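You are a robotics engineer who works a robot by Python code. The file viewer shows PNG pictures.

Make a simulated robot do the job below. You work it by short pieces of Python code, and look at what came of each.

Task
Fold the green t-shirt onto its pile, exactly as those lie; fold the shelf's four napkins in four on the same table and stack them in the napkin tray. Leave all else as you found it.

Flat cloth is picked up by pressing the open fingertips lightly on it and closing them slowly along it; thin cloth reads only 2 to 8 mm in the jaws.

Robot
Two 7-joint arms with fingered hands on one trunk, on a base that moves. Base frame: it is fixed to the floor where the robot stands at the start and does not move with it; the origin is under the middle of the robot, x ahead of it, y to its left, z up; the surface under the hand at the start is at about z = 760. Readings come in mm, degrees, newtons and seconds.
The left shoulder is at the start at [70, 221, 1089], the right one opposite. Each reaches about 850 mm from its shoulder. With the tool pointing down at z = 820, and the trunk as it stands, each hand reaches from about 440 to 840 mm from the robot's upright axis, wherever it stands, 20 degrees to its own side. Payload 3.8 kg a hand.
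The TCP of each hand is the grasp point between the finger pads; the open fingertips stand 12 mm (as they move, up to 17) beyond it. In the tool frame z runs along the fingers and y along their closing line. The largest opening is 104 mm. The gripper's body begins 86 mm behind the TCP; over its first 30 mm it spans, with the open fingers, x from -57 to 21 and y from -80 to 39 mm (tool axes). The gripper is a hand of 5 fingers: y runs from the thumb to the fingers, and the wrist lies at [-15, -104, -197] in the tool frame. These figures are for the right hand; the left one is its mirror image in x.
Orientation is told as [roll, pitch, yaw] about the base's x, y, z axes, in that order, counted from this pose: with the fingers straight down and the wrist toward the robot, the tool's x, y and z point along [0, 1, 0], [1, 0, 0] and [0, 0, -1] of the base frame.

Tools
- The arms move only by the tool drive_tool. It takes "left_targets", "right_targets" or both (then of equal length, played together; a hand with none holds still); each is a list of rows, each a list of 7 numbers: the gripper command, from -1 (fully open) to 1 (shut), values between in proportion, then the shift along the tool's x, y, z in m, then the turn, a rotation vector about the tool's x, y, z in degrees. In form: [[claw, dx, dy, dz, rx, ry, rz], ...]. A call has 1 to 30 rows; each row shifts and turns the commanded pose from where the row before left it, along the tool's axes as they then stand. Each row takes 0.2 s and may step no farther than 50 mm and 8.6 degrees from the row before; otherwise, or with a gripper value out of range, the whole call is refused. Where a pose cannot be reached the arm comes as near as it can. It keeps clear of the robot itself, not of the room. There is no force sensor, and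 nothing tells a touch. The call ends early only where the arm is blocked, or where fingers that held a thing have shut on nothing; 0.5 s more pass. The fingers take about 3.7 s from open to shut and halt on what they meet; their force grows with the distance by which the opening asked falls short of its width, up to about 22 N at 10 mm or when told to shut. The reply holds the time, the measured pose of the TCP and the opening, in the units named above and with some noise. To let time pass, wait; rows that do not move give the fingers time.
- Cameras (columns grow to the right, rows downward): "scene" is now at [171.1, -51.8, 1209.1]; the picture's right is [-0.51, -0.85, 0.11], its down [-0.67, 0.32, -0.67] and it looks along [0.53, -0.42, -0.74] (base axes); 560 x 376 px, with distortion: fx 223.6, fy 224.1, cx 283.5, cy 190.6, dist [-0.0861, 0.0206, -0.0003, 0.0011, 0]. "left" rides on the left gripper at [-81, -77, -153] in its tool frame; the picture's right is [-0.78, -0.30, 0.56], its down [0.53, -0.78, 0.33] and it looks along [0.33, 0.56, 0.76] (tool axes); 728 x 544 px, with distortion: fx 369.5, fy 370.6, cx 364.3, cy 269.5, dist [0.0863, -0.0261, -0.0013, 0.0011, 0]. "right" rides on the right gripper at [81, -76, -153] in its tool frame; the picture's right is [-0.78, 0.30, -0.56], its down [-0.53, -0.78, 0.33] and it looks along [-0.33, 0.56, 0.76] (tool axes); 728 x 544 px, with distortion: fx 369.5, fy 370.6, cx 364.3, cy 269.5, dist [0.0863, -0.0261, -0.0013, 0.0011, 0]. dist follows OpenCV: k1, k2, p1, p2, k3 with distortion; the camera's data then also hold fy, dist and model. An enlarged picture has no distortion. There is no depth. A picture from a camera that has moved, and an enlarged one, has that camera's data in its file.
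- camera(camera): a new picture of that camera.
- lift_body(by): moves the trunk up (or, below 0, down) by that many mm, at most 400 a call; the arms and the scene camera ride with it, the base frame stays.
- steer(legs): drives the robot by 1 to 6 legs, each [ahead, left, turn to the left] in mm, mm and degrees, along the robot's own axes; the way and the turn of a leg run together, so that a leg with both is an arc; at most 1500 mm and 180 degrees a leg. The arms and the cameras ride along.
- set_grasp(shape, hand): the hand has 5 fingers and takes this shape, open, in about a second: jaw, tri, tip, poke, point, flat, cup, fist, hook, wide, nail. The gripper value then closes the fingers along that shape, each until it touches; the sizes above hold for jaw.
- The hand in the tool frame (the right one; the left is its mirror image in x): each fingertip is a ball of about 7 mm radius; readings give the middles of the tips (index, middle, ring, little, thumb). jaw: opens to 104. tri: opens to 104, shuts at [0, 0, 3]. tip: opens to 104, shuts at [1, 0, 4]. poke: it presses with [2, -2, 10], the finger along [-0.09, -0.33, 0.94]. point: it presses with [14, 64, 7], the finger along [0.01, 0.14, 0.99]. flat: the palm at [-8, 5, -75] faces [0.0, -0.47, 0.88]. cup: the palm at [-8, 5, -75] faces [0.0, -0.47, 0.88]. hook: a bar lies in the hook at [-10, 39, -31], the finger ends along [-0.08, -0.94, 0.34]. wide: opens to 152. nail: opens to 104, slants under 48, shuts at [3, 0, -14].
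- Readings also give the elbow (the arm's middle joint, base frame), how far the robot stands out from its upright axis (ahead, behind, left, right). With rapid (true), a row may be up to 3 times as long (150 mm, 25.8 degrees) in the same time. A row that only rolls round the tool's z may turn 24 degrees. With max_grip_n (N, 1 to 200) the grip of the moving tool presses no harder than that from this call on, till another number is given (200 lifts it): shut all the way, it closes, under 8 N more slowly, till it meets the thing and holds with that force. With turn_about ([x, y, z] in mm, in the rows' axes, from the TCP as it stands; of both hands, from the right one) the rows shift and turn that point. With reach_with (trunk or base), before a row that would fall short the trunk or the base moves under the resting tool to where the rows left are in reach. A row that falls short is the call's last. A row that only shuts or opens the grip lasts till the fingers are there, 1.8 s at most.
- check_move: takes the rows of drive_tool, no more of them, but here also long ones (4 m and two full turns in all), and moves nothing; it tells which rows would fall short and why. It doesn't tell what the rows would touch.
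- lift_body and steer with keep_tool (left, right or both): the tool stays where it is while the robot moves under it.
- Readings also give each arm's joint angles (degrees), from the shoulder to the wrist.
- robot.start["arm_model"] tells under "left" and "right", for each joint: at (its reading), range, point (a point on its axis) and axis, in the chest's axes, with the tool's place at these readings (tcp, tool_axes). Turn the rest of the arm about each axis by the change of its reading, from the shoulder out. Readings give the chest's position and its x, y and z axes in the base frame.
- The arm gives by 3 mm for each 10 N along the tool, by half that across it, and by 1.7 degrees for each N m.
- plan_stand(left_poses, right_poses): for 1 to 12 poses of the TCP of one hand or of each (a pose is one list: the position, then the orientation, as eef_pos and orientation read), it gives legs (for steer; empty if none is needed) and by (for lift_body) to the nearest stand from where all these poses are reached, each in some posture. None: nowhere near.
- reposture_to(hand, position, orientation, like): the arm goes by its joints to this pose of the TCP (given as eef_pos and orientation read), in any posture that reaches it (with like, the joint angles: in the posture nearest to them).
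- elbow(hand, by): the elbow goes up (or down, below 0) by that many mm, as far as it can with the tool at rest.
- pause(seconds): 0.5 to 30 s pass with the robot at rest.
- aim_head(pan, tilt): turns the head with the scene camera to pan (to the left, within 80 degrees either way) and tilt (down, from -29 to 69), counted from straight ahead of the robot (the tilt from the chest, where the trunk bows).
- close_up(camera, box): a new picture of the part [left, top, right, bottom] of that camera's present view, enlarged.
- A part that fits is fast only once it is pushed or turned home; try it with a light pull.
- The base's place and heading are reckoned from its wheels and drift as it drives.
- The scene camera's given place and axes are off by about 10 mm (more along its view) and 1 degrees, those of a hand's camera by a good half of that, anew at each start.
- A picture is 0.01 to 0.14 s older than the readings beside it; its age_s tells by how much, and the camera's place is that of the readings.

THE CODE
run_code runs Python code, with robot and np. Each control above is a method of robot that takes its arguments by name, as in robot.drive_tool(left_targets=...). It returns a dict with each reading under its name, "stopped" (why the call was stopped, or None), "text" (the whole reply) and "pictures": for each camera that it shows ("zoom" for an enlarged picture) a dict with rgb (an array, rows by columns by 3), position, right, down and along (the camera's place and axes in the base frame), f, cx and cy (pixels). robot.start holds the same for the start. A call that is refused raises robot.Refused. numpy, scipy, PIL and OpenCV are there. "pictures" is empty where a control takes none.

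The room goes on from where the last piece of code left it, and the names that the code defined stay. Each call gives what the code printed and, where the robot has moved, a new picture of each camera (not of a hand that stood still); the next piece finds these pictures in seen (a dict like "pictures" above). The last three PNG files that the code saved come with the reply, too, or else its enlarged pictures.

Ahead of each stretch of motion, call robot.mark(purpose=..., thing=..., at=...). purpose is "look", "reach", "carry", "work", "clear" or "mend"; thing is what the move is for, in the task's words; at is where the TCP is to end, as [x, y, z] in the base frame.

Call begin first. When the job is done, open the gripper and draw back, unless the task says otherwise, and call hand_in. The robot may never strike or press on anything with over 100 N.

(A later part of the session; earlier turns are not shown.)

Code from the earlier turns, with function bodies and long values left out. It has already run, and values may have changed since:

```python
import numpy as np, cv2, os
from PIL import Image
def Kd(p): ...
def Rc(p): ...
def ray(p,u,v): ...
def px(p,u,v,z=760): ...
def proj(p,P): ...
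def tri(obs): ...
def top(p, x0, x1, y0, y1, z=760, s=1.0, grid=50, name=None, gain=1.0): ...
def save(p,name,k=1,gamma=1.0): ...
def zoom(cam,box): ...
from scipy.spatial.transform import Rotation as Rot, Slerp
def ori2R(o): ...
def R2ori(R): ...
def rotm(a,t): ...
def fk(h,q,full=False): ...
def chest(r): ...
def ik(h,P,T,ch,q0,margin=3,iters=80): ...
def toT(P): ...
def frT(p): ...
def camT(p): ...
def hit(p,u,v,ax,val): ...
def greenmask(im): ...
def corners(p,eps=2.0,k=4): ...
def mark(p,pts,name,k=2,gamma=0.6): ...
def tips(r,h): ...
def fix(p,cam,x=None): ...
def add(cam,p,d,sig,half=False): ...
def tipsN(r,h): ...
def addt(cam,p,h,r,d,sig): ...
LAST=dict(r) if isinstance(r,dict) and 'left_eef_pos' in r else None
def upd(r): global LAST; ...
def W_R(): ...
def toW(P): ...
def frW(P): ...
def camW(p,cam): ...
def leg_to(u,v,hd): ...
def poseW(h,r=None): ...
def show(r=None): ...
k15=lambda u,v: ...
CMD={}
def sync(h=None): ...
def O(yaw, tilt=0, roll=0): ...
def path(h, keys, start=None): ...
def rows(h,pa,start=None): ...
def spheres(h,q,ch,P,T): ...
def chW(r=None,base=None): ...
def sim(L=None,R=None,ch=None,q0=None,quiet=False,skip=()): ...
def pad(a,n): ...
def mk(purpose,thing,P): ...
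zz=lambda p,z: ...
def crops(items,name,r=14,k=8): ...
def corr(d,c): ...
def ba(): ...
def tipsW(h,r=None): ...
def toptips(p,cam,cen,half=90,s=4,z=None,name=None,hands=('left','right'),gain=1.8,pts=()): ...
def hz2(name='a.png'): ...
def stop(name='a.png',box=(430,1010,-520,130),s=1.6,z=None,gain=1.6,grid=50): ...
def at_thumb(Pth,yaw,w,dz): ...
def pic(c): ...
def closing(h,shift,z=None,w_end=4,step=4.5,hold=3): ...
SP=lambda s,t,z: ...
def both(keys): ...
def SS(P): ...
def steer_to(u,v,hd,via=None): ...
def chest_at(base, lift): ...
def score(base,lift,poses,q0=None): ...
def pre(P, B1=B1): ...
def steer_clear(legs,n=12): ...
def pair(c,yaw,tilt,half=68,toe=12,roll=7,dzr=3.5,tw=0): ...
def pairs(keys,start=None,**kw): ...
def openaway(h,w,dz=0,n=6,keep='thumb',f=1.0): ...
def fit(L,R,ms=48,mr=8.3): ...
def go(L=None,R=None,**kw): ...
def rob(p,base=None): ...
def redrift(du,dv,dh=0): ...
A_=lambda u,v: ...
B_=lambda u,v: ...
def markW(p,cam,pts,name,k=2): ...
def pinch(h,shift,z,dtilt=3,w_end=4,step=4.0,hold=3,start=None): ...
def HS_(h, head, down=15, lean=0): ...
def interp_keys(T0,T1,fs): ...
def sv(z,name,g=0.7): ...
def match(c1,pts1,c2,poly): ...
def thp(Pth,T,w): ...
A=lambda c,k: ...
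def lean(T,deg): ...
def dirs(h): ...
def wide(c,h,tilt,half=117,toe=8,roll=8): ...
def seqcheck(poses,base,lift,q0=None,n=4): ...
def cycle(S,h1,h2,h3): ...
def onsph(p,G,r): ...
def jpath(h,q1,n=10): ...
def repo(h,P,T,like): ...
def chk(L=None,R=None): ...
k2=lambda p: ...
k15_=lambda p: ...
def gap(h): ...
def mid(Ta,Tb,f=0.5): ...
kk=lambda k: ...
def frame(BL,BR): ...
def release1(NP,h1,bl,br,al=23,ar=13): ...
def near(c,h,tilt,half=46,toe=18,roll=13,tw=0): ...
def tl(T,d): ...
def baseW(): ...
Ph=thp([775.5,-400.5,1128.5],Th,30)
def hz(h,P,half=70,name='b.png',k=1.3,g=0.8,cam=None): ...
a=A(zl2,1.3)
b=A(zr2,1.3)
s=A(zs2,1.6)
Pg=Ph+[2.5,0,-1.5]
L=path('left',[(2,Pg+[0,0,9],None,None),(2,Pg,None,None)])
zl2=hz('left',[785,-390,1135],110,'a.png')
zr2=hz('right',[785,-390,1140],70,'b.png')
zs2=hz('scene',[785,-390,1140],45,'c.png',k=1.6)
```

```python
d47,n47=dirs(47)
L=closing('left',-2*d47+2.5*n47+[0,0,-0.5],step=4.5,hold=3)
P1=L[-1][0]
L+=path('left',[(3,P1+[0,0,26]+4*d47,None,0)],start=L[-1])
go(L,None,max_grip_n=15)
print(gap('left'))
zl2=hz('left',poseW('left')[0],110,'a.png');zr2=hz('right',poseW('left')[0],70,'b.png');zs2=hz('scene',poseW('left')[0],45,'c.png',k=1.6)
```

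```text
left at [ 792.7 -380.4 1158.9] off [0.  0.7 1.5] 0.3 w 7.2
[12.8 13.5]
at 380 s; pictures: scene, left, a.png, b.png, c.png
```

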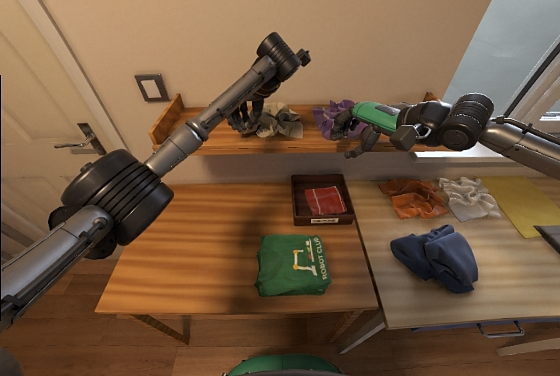

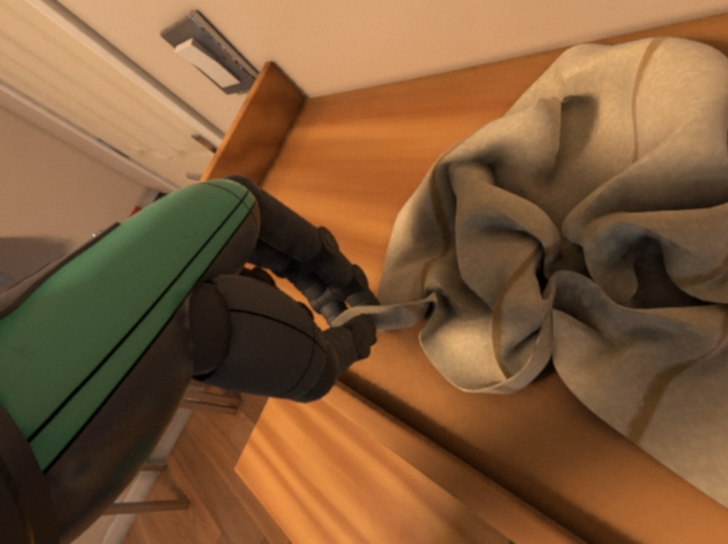

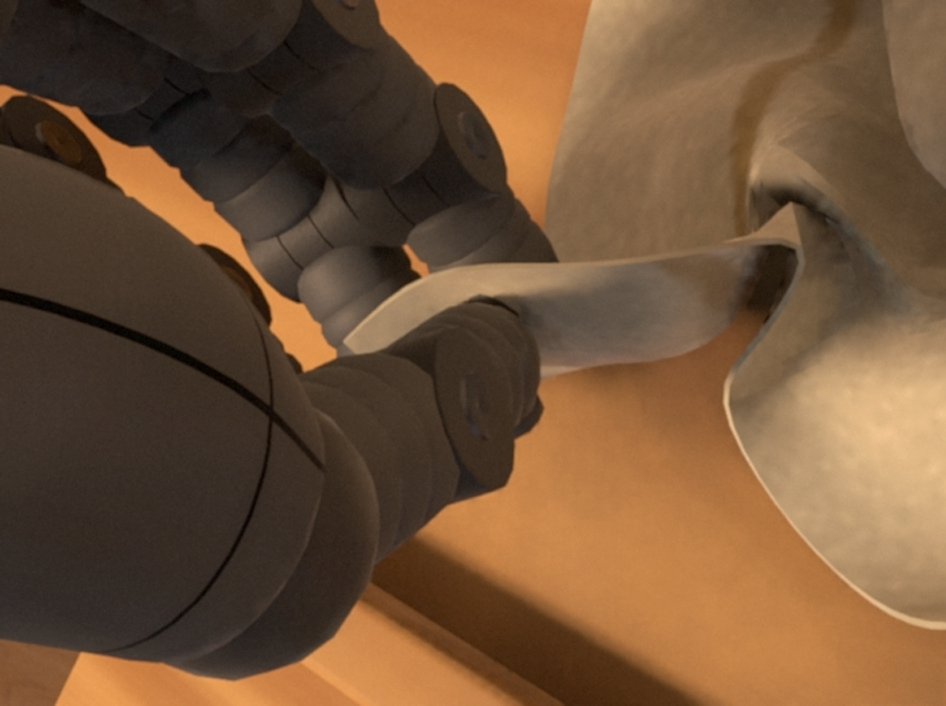

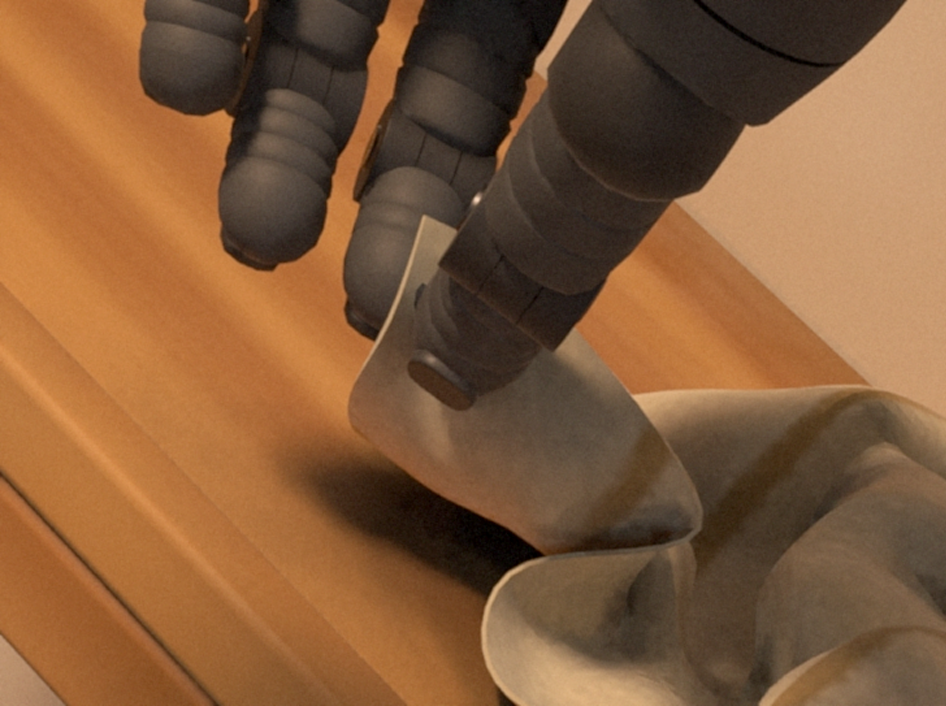

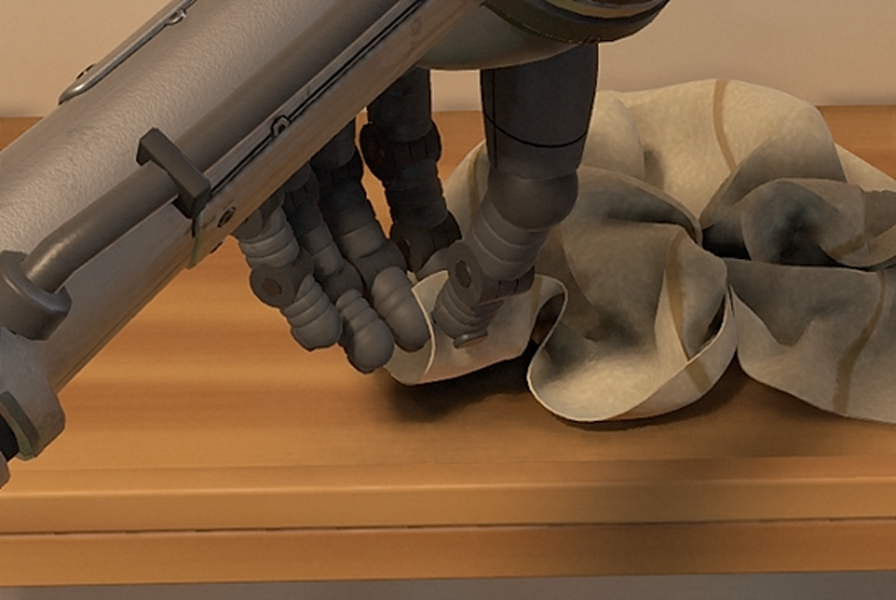

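```python
L=path('left',[(3,[775,-376,1250],O(32,10),0),(4,[700,-368,1365],O(5,20),0),(3,[610,-362,1375],O(-15,25),0),(3,[600,-360,1305],O(-25,22),0)])
R=path('right',[(7,[600,-595,1140],mid(CMD['right'][1],HS_('right',68,25),0.55),38),(6,[560,-580,1090],HS_('right',68,25),42)])
Lf,Rf=fit(L,R);sim(Lf,Rf);chk(L,R)
```

```text
ik {'left': (np.float64(0.0), 12), 'right': (np.float64(0.2), 8)} near {} {'left': [50, 34, -25, 134, 44, -94, 32], 'right': [5, 83, -44, 137, -30, -27, 169]}
13 ['every row is in reach']
at 380 s; pictures: scene
```

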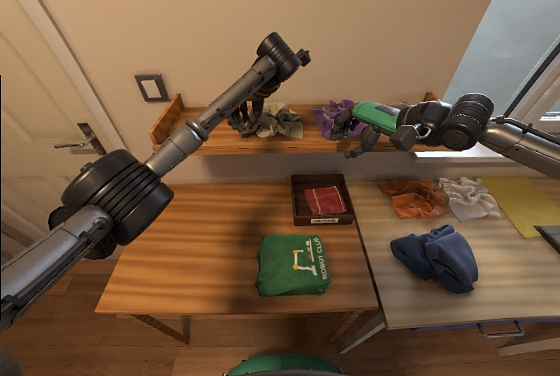

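```python
Tr=mid(CMD['right'][1],HS_('right',60,25),0.75)
R=path('right',[(7,[615,-600,1150],mid(CMD['right'][1],Tr,0.55),38),(6,[575,-585,1100],Tr,42)])
mk('carry','beige napkin',[600,-360,1305])
go(L,R)
print(gap('left'),LAST['left_joint angles'],LAST['right_joint angles'])
zs2=hz('scene',[600,-380,1130],130,'a.png',k=2)
```

```text
left at [ 599.7 -359.7 1305.4] off [-0.3  0.3  0.4] 0.3 w 7.2
right at [ 574.9 -585.3 1102.1] off [-0.1 -0.3  2.1] 0.2 w 41.6
[13.1 13.6] [53.1, 38.7, -28.2, 133.8, 47.3, -90.6, 35.5] [14.8, 82.9, -48.4, 138.7, -18.6, -31.5, 145.3]
at 383 s; pictures: scene, right, left, a.png
```

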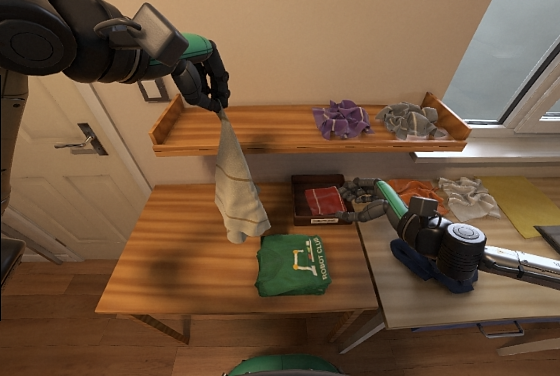

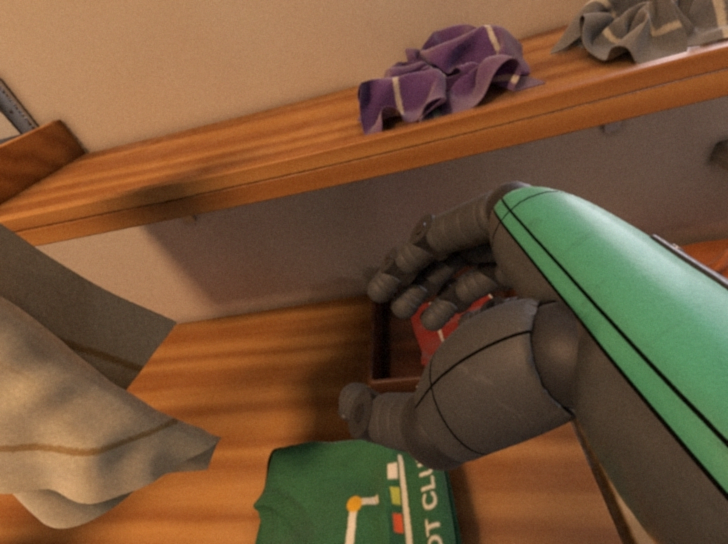

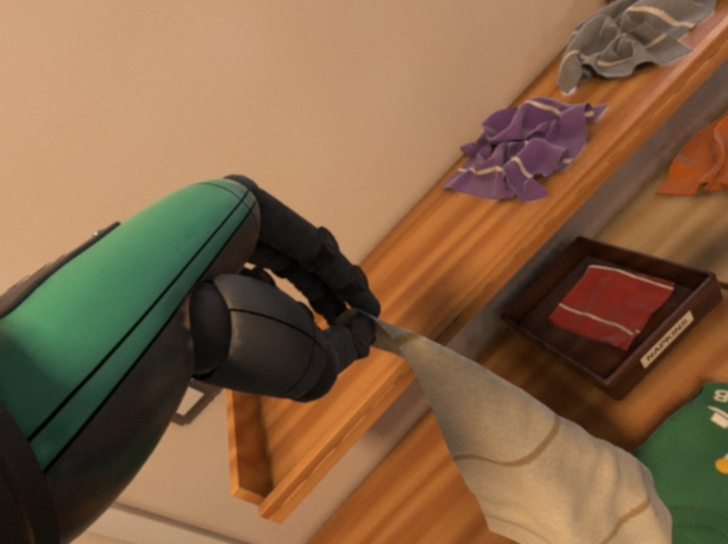

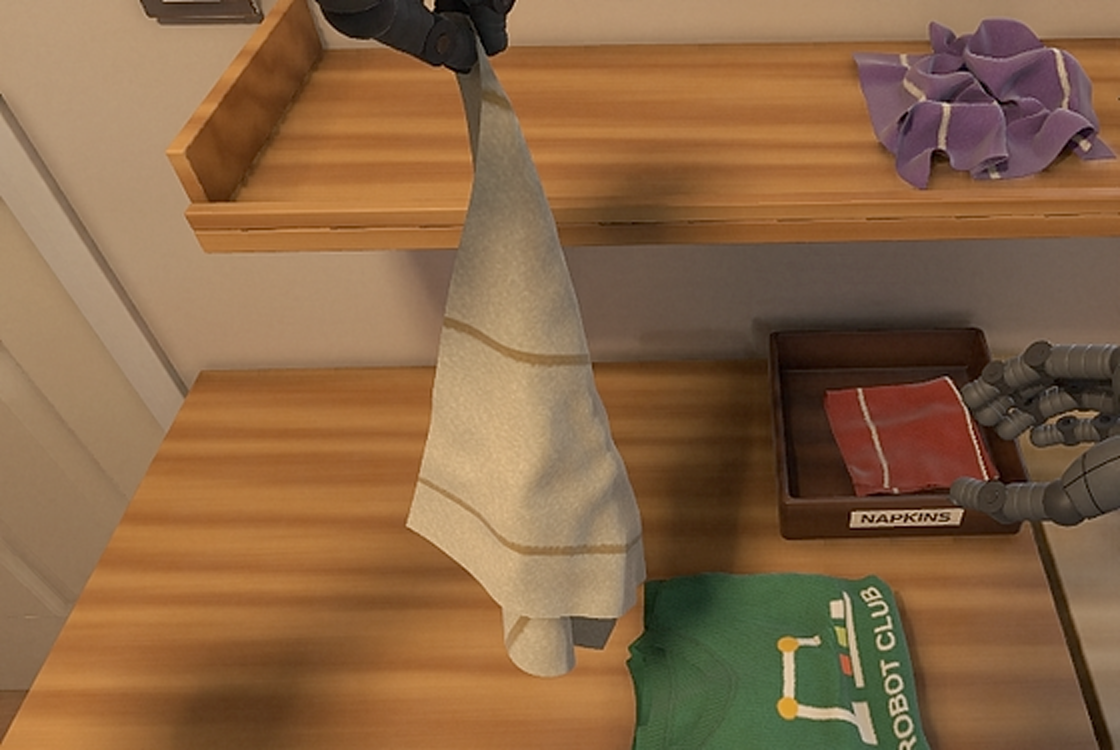

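```python
zs2=hz('scene',[570,-350,1060],60,'a.png',k=2)
z=zoom('left',[380,300,700,544]);save(z,'b.png',1.3,0.8);zl2=camW(z,'left')
z=zoom('right',[0,220,400,544]);save(z,'c.png',1.3,0.7);zr2=camW(z,'right')
print(zs2['position'],zl2['position'],zr2['position'])
```

```text
[ 269.93488936 -448.13384476 1464.59518985] [ 450.29215568 -374.78737547 1413.44743013] [ 459.12050519 -618.46936913 1232.52863136]
at 389 s; pictures: a.png, b.png, c.png
```

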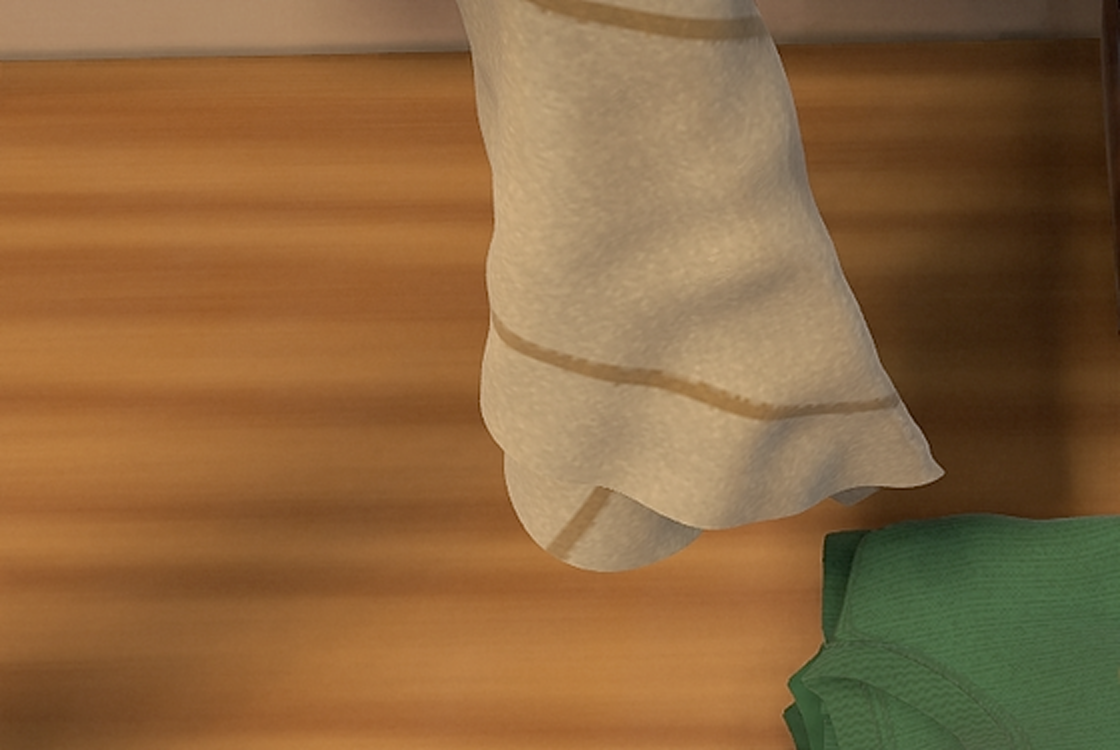

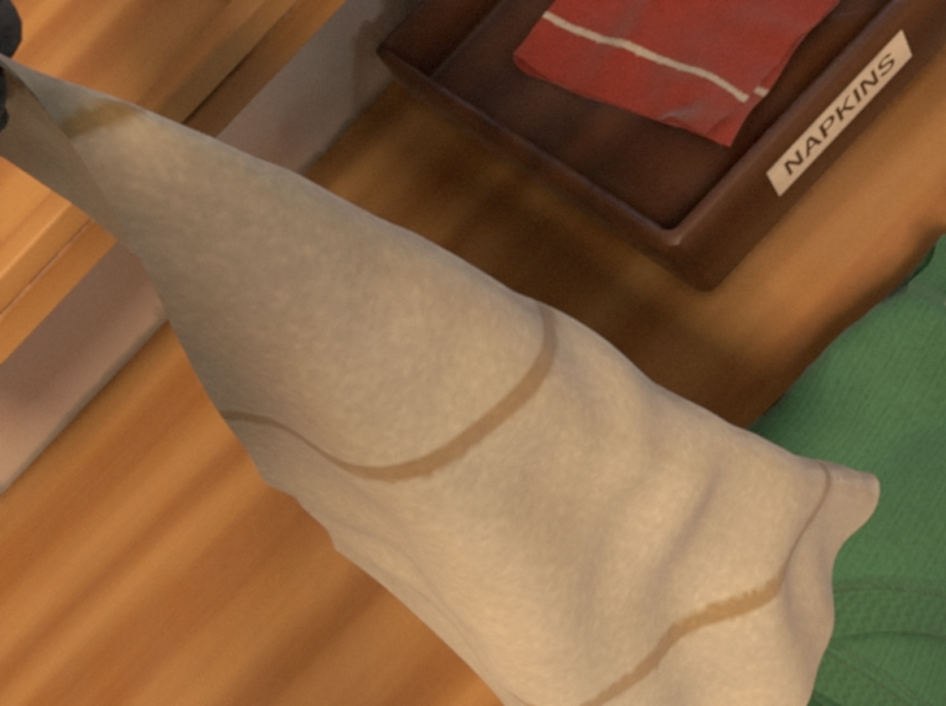

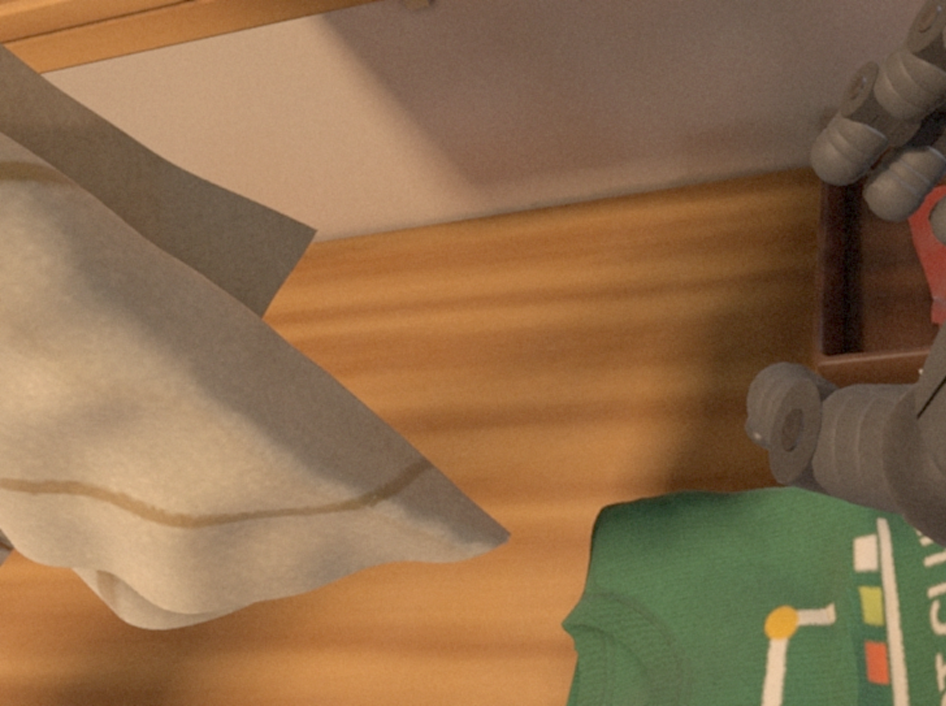

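```python
upd(robot.pause(seconds=3))
ims=[]
for i in range(4):
    z=zoom('scene',[180,100,330,260]);ims.append(z['rgb']);print(z['rgb'].shape,z.get('age_s'))
Image.fromarray(np.hstack(ims)).save('a.png')
save(pic('left'),'b.png',1,0.8);save(pic('right'),'c.png',1,0.7)
```

```text
(375, 560, 3) 0.042
(375, 560, 3) 0.042
(375, 560, 3) 0.042
(375, 560, 3) 0.042
at 392 s; pictures: scene, b.png, c.png
```

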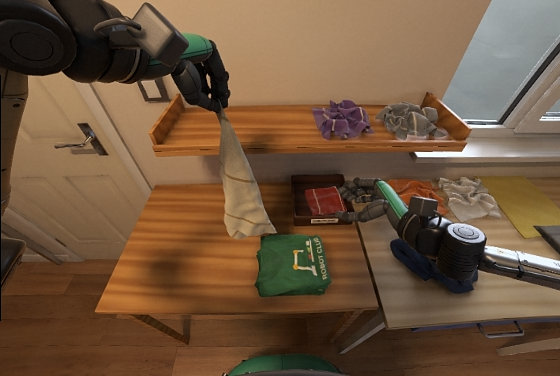

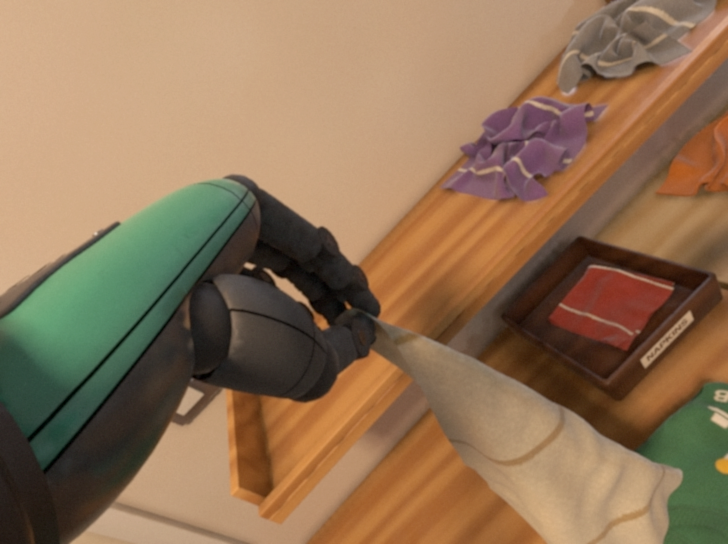

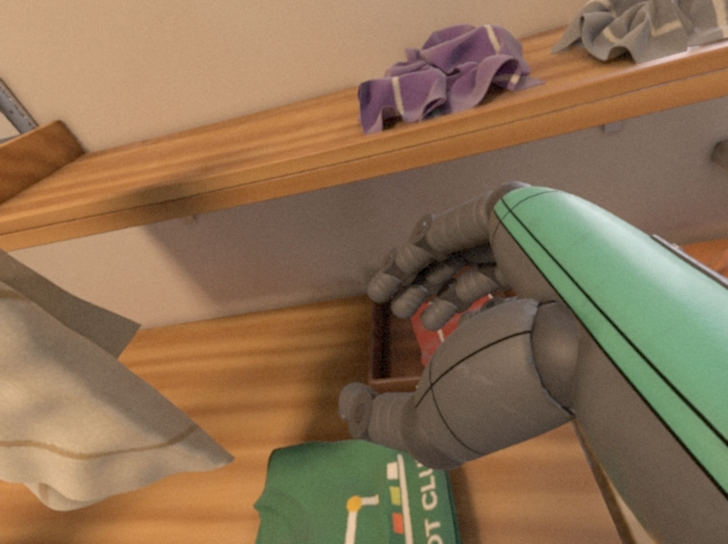

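```python
z=zoom('scene',[190,150,310,250]);save(z,'a.png',2,0.8);zs2=camW(z,'scene')
z=zoom('left',[350,280,710,544]);save(z,'b.png',1.3,0.8);zl2=camW(z,'left')
z=zoom('right',[0,230,330,544]);save(z,'c.png',1.3,0.7);zr2=camW(z,'right')
```

```text
at 392 s; pictures: a.png, b.png, c.png
```

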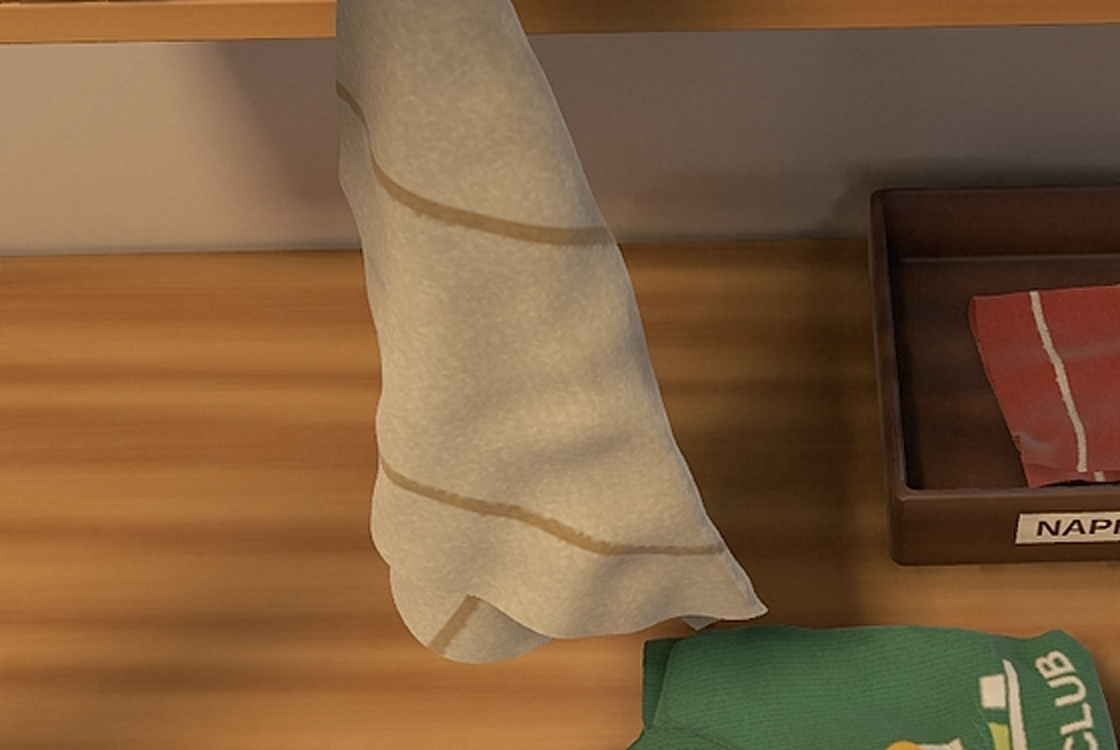

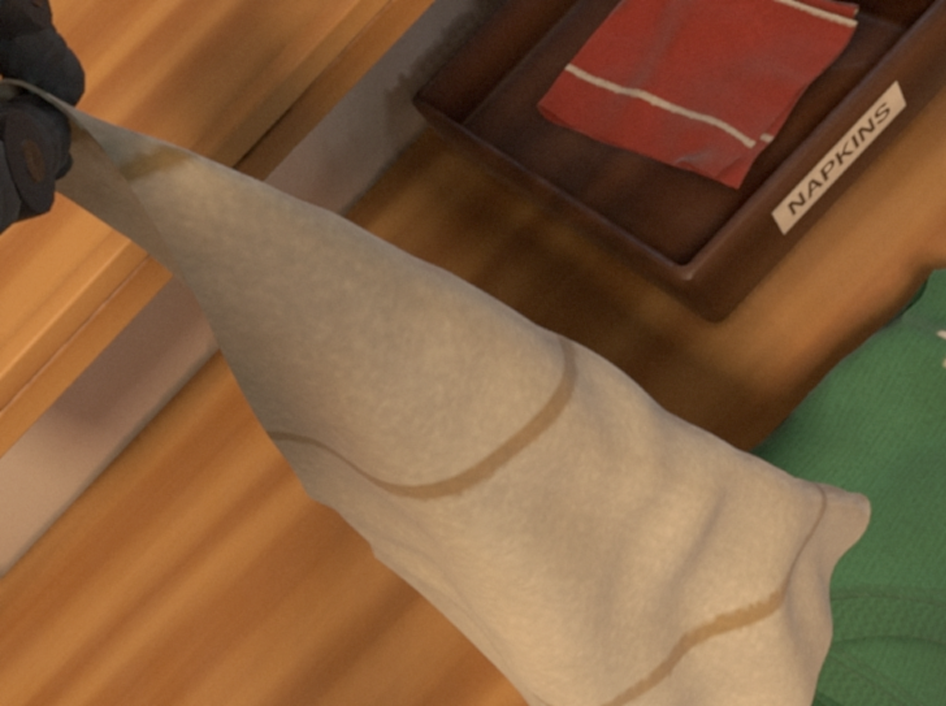

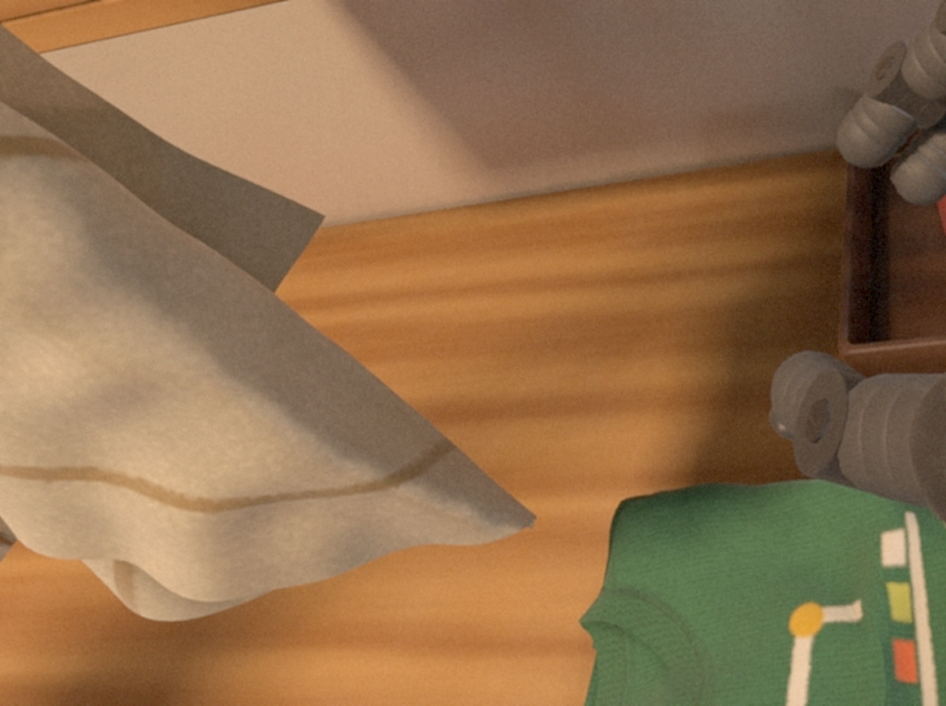

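```python
S=A(zs2,2);Lc=A(zl2,1.3);Rr=A(zr2,1.3)
print('stripe2 edge',tri([S(337,85),Lc(272,435)]))
print('tip',tri([S(766,610),Lc(868,503),Rr(534,520)]))
print('stripe3 kink',tri([S(600,549),Lc(775,600),Rr(205,505)]))
match(zs2,[kk(2)(p) for p in [(355,110),(378,175),(430,212),(500,230),(560,237),(608,235)]],zl2,[kk(1.3)(p) for p in [(272,435),(310,440),(350,465),(400,490),(440,490),(500,455),(550,415),(572,375),(565,340)]])
print('BL along ray',[(hit(*Rr(325,216),2,z),round(np.linalg.norm(hit(*Rr(325,216),2,z)-poseW('left')[0]))) for z in (1040,1055,1070,1085)])
q0=np.array(LAST['left_joint angles'],float)
for P in ([610,-330,1305],[640,-280,1305]):
  for yaw,tilt,roll in ((20,50,0),(35,50,0),(35,50,20),(35,50,-20),(50,50,0),(65,50,0),(-100,10,0),(-130,10,0),(-160,5,0)):
    q=q0.copy()
    for f in np.linspace(.2,1,5): q,e=ik('left',np.array(P,float),mid(CMD['left'][1],O(yaw,tilt,roll),f),chW(),q,iters=100)
    print(P,yaw,tilt,roll,q.round(),round(e,1))
```

```text
stripe2 edge (array([ 595.2, -343.1, 1203.7]), [0.1, 0.1])
tip (array([ 583.2, -446.4,  980.6]), [1.5, 4.6, 5.5])
stripe3 kink (array([ 558.9, -397.3, 1054.9]), [1.5, 1.7, 2.6])
(177.25, 54.75) -> [223. 336.] (array([ 599.5, -344.4, 1191.9]), [0.0, 0.0])
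(188.75, 87.25) -> [306. 376.] (array([ 571.5, -355.1, 1194.7]), [0.3, 0.3])
(214.75, 105.75) -> [353. 368.] (array([ 570.4, -365.4, 1182.8]), [0.0, 0.0])
(249.75, 114.75) -> [403. 335.] (array([ 569.7, -381.9, 1176.7]), [0.0, 0.0])
(279.75, 118.25) -> [434. 299.] (array([ 573.5, -395.9, 1170.1]), [0.0, 0.0])
(303.75, 117.25) -> [434. 261.] (array([ 587.7, -406.3, 1156.6]), [0.0, 0.0])
BL along ray [(array([ 690., -347., 1040.]), 282), (array([ 672., -368., 1055.]), 262), (array([ 654., -390., 1070.]), 244), (array([ 636., -411., 1085.]), 230)]
[610, -330, 1305] 20 50 0 [  50.   27.  -56.  138.  -28. -112.   55.] 0.2
[610, -330, 1305] 35 50 0 [  39.    7.  -50.  127.  -57. -112.   40.] 0.0
[610, -330, 1305] 35 50 20 [  38.   -6.  -48.  112.  -77. -112.   26.] 0.0
[610, -330, 1305] 35 50 -20 [  54.   34.  -61.  140.  -25. -112.   74.] 0.2
[610, -330, 1305] 50 50 0 [  37.   -6.  -47.  115.  -77. -112.   38.] 0.0
[610, -330, 1305] 65 50 0 [ 144.  -13. -136.  100.   94. -111.  139.] 0.1
[610, -330, 1305] -100 10 0 [  68.   30.  -29.   86.  103. -106.  -44.] 0.1
[610, -330, 1305] -130 10 0 [  89.   30.  -61.   66.  128. -112.  -76.] 0.1
[610, -330, 1305] -160 5 0 [ 123.   19. -124.   60.  161. -112. -122.] 9.6
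[640, -280, 1305] 20 50 0 [  47.   37.  -48.  138.  -20. -103.   58.] 0.1
[640, -280, 1305] 35 50 0 [  44.   21.  -48.  129.  -42. -112.   48.] 0.0
[640, -280, 1305] 35 50 20 [  42.    5.  -45.  114.  -66. -112.   30.] 0.0
[640, -280, 1305] 35 50 -20 [ 42.  38. -45. 140. -23. -99.  70.] 0.2
[640, -280, 1305] 50 50 0 [  40.    5.  -43.  116.  -65. -112.   41.] 0.0
[640, -280, 1305] 65 50 0 [  40.   -8.  -38.  102.  -83. -112.   41.] 0.0
[640, -280, 1305] -100 10 0 [  71.   31.  -28.   75.  103. -111.  -53.] 0.1
[640, -280, 1305] -130 10 0 [ 105.   31.  -91.   53.  145. -112.  -93.] 0.1
[640, -280, 1305] -160 5 0 [ 125.   20. -132.   56.  161. -112. -131.] 24.7
at 392 s; pictures: none, as the robot has not moved
```

```python
for T in (O(-40,-5,45),O(-25,-5,45),O(-55,-5,45)):
    L=path('left',[(8,[615,-350,1290],T,0)])
    Lf,_=fit(L,None);sim(Lf,None);print(len(Lf))
L=path('left',[(8,[615,-350,1290],O(-35,-5,45),0)]);chk(L,None)
```

```text
ik {'left': (np.float64(0.0), 7), 'right': (0, 0)} near {} {'left': [78, 30, -59, 123, 38, -111, 9], 'right': [15, 83, -48, 139, -18, -31, 145]}
8
ik {'left': (np.float64(0.0), 7), 'right': (0, 0)} near {} {'left': [98, 29, -78, 116, 49, -112, 30], 'right': [15, 83, -48, 139, -18, -31, 145]}
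8
ik {'left': (np.float64(0.0), 7), 'right': (0, 0)} near {} {'left': [73, 36, -52, 128, 44, -100, -4], 'right': [15, 83, -48, 139, -18, -31, 145]}
8
8 ['every row is in reach']
at 392 s; pictures: scene
```

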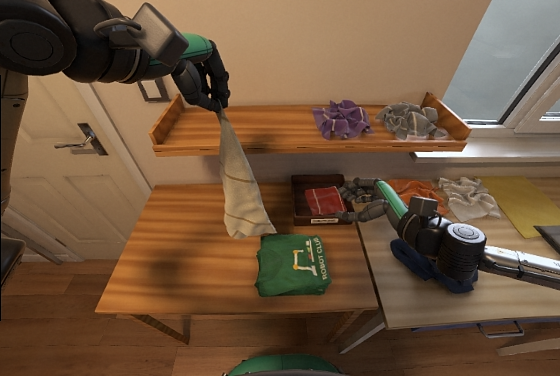

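```python
L=path('left',[(8,[622,-350,1278],O(-42,-3,46),0)])
mk('carry','beige napkin',[622,-350,1278])
go(L,None);upd(robot.pause(seconds=2))
print(gap('left'),LAST['left_joint angles'])
zs2=hz('scene',[620,-370,1110],120,'a.png',k=2)
```

```text
left at [ 621.5 -349.6 1279.1] off [-0.5  0.4  1.1] 0.2 w 7.2
[11.8 13.5] [74.7, 32.0, -58.4, 125.5, 34.2, -107.1, 7.3]
at 397 s; pictures: scene, left, a.png
```

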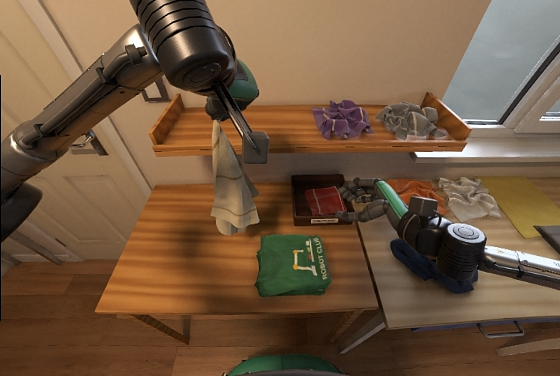

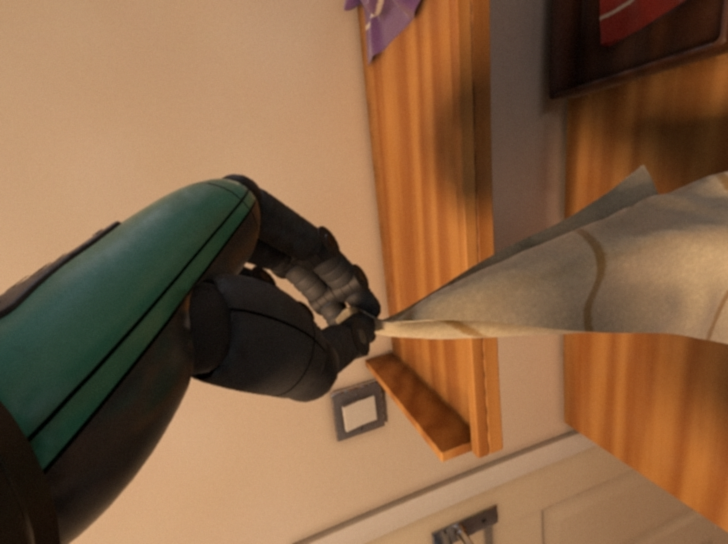

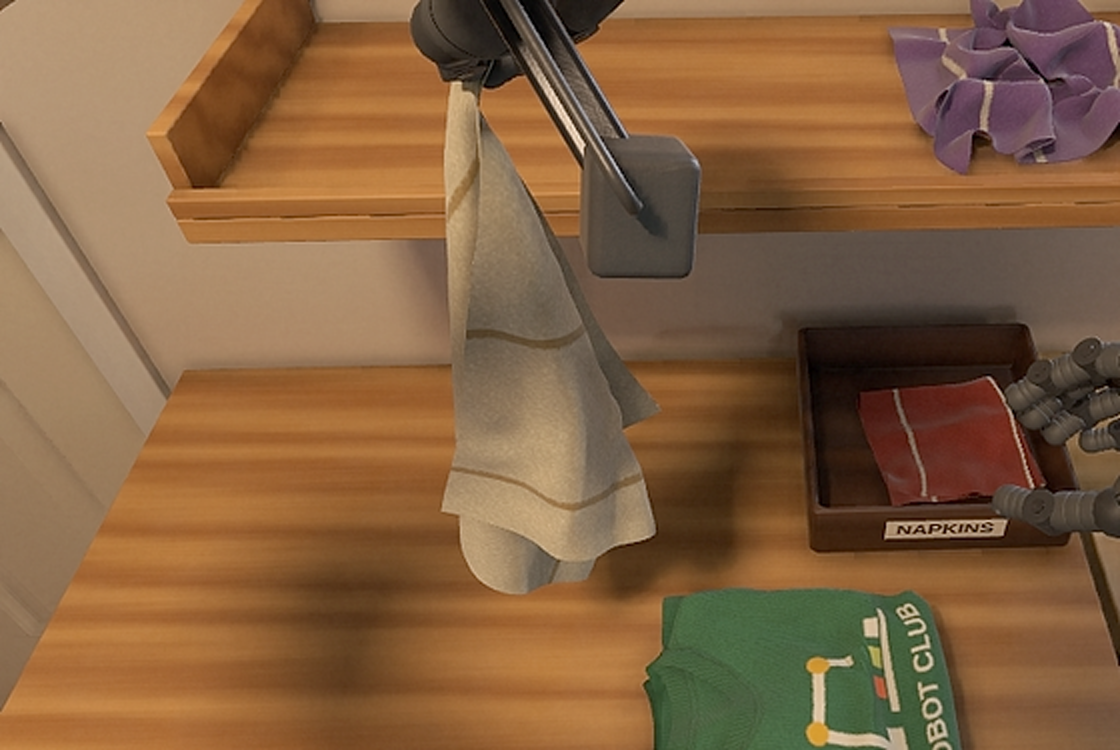

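```python
z=zoom('scene',[170,105,300,245]);save(z,'a.png',2,0.8);zs2=camW(z,'scene')
z=zoom('left',[330,130,728,430]);save(z,'b.png',1.3,0.8);zl2=camW(z,'left')
z=zoom('right',[0,150,330,544]);save(z,'c.png',1.3,0.7);zr2=camW(z,'right')
```

```text
at 398 s; pictures: a.png, b.png, c.png
```

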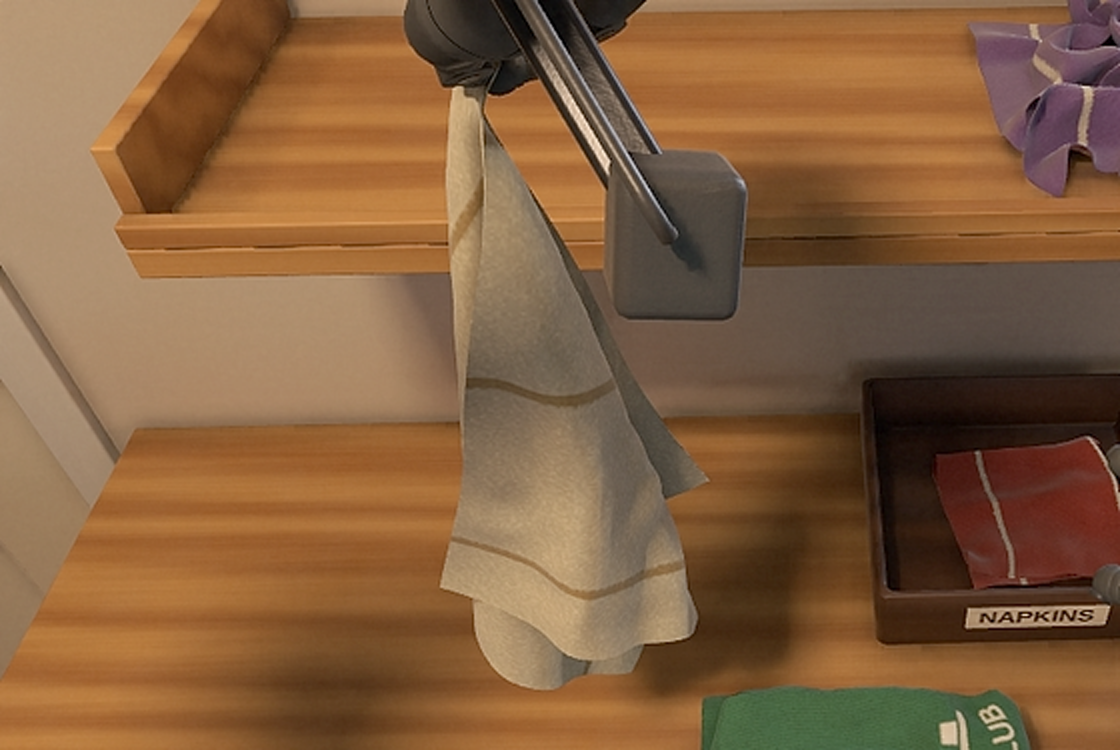

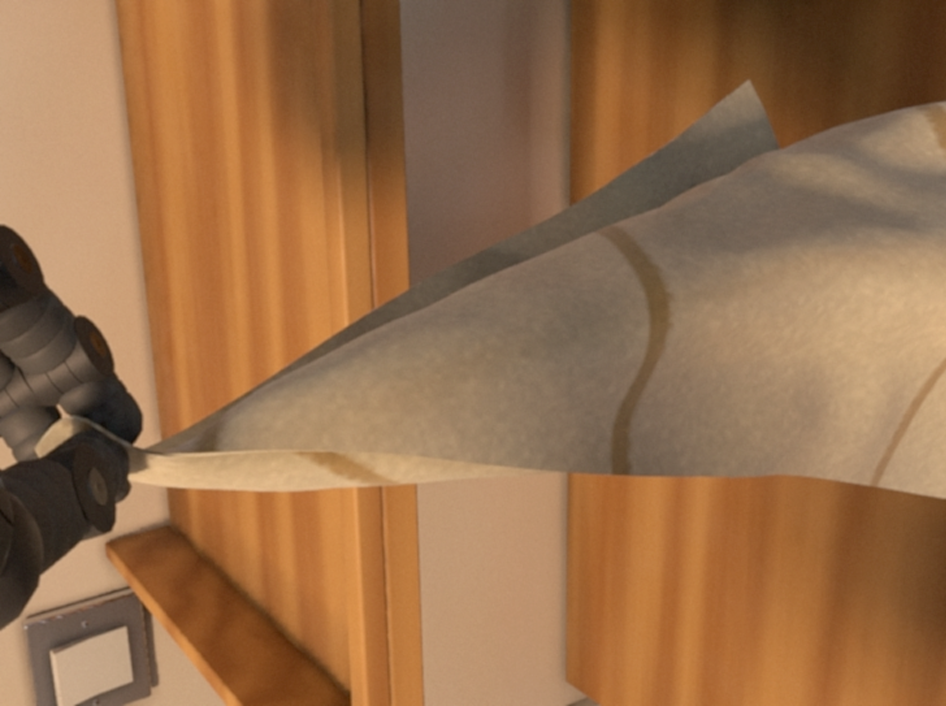

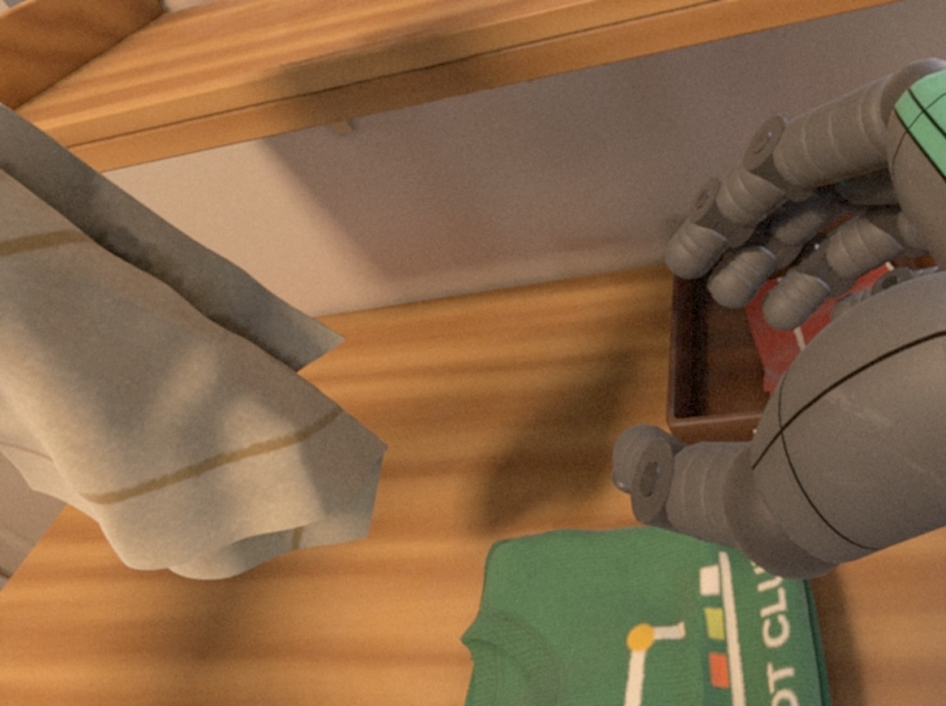

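```python
S=A(zs2,2);Lc=A(zl2,1.3);Rr=A(zr2,1.3)
for k,o in {'s1':[S(483,190),Lc(315,453)],'s2':[S(466,383),Lc(620,473)],'s3':[S(452,538),Lc(877,485)],'FR':[S(442,587),Rr(32,489)],'s3kink':[S(583,594),Rr(95,499)],'hem':[S(575,656),Rr(130,567)],'BL':[S(709,481),Lc(749,80),Rr(345,340)],'tip':[S(696,615),Rr(387,447)]}.items(): print(k,tri(o))
q0=np.array(LAST['left_joint angles'],float)
for P in ([622,-350,1270],[660,-330,1250],[660,-280,1250]):
  for yaw,tilt,roll in ((0,0,45),(15,0,45),(15,20,30),(30,20,30),(30,35,20),(45,35,20)):
    q=q0.copy()
    for f in np.linspace(.2,1,5): q,e=ik('left',np.array(P,float),mid(CMD['left'][1],O(yaw,tilt,roll),f),chW(),q,iters=100)
    print(P,yaw,tilt,roll,q.round(),round(e,1))
```

```text
s1 (array([ 608.2, -347.2, 1239.5]), [2.5, 2.5])
s2 (array([ 597.6, -327.4, 1164.3]), [0.5, 0.5])
s3 (array([ 595.6, -302.7, 1076. ]), [0.8, 0.8])
FR (array([ 600.3, -288.1, 1038.9]), [1.6, 1.6])
s3kink (array([ 578.8, -357.2, 1058.4]), [1.3, 1.3])
hem (array([ 570.8, -349.2, 1023.7]), [1.6, 1.6])
BL (array([ 661.2, -409. , 1038.2]), [1.3, 1.7, 2.8])
tip (array([ 645.9, -396.6,  963.3]), [10.5, 10.5])
[622, -350, 1270] 0 0 45 [ 116.   18. -102.  103.   65. -112.   59.] 0.0
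[622, -350, 1270] 15 0 45 [ 122.    9. -112.   91.   79. -112.   68.] 0.0
[622, -350, 1270] 15 20 30 [ 121.   18. -108.  110.   63. -112.   90.] 0.0
[622, -350, 1270] 30 20 30 [ 128.    7. -117.   98.   79. -112.   99.] 0.0
[622, -350, 1270] 30 35 20 [ 130.    7. -120.  110.   70. -112.  116.] 0.0
[622, -350, 1270] 45 35 20 [ 134.   -4. -127.   96.   87. -112.  119.] 0.0
[660, -330, 1250] 0 0 45 [ 106.   20.  -97.   99.   54. -112.   52.] 0.0
[660, -330, 1250] 15 0 45 [ 114.   12. -109.   86.   69. -112.   63.] 0.0
[660, -330, 1250] 15 20 30 [ 111.   22. -104.  106.   51. -112.   83.] 0.1
[660, -330, 1250] 30 20 30 [ 120.   11. -116.   93.   69. -112.   94.] 0.0
[660, -330, 1250] 30 35 20 [ 123.   12. -120.  106.   60. -111.  111.] 0.3
[660, -330, 1250] 45 35 20 [ 126.   -0. -128.   91.   77. -112.  116.] 0.2
[660, -280, 1250] 0 0 45 [ 104.   30.  -95.  105.   49. -112.   48.] 0.1
[660, -280, 1250] 15 0 45 [ 114.   21. -108.   93.   65. -112.   61.] 0.0
[660, -280, 1250] 15 20 30 [ 108.   32. -101.  112.   45. -112.   78.] 0.0
[660, -280, 1250] 30 20 30 [ 119.   20. -115.  100.   64. -112.   92.] 0.2
[660, -280, 1250] 30 35 20 [ 121.   23. -119.  112.   52. -112.  108.] 0.2
[660, -280, 1250] 45 35 20 [  39.  -10.  -32.   99.  -72. -112.   30.] 0.0
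at 398 s; pictures: none, as the robot has not moved
```

```python
PL=np.array([665,-370,1255.])
L=path('left',[(9,PL,O(18,-3,46),0)])
Rz=Rot.from_euler('z',60,degrees=True).as_matrix()
tgt=PL+Rz@(np.array([595,-303,1047])-[621.5,-349.6,1279]);print(tgt)
for hd,ln in ((-5,0),(5,0),(-5,-20),(-5,20)):
    T=HS_('right',hd,22,ln)
    R=path('right',[(9,tgt-T[:,2]*60,T,42),(3,tgt,T,42)])
    Lf,Rf=fit(L,R);print(hd,ln,len(Lf));sim(Lf,Rf)
T=HS_('right',-3,22);R=path('right',[(9,tgt-T[:,2]*60,T,42),(3,tgt,T,42)]);chk(L,R)
```

```text
[ 611.39321618 -369.6496732  1023.        ]
-5 0 21
ik {'left': (np.float64(0.0), 20), 'right': (np.float64(0.3), 18)} near {} {'left': [115, 1, -111, 73, 76, -112, 60], 'right': [20, -20, -61, 66, -65, -107, 169]}
5 0 12
ik {'left': (np.float64(0.0), 11), 'right': (np.float64(0.3), 9)} near {} {'left': [115, 1, -111, 73, 76, -112, 60], 'right': [15, -13, -61, 78, -67, -99, 162]}
-5 -20 12
ik {'left': (np.float64(0.0), 11), 'right': (np.float64(0.2), 2)} near {} {'left': [115, 1, -111, 73, 76, -112, 60], 'right': [19, -17, -64, 66, -74, -105, 154]}
-5 20 21
ik {'left': (np.float64(0.0), 20), 'right': (np.float64(28.1), 20)} near {} {'left': [115, 1, -111, 73, 76, -112, 60], 'right': [12, -20, -52, 81, -63, -102, 169]}
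21 ["right hand would fall short: row 18, 19, 20, 21 (row 18: the arm would meet the robot's body; short by 4.0 mm and 4.0 degrees; the last pose is in reach with the trunk moved by -200.0 mm; with reach_with the robot looks for a place from which the rows are in reach)"]
at 398 s; pictures: scene
```

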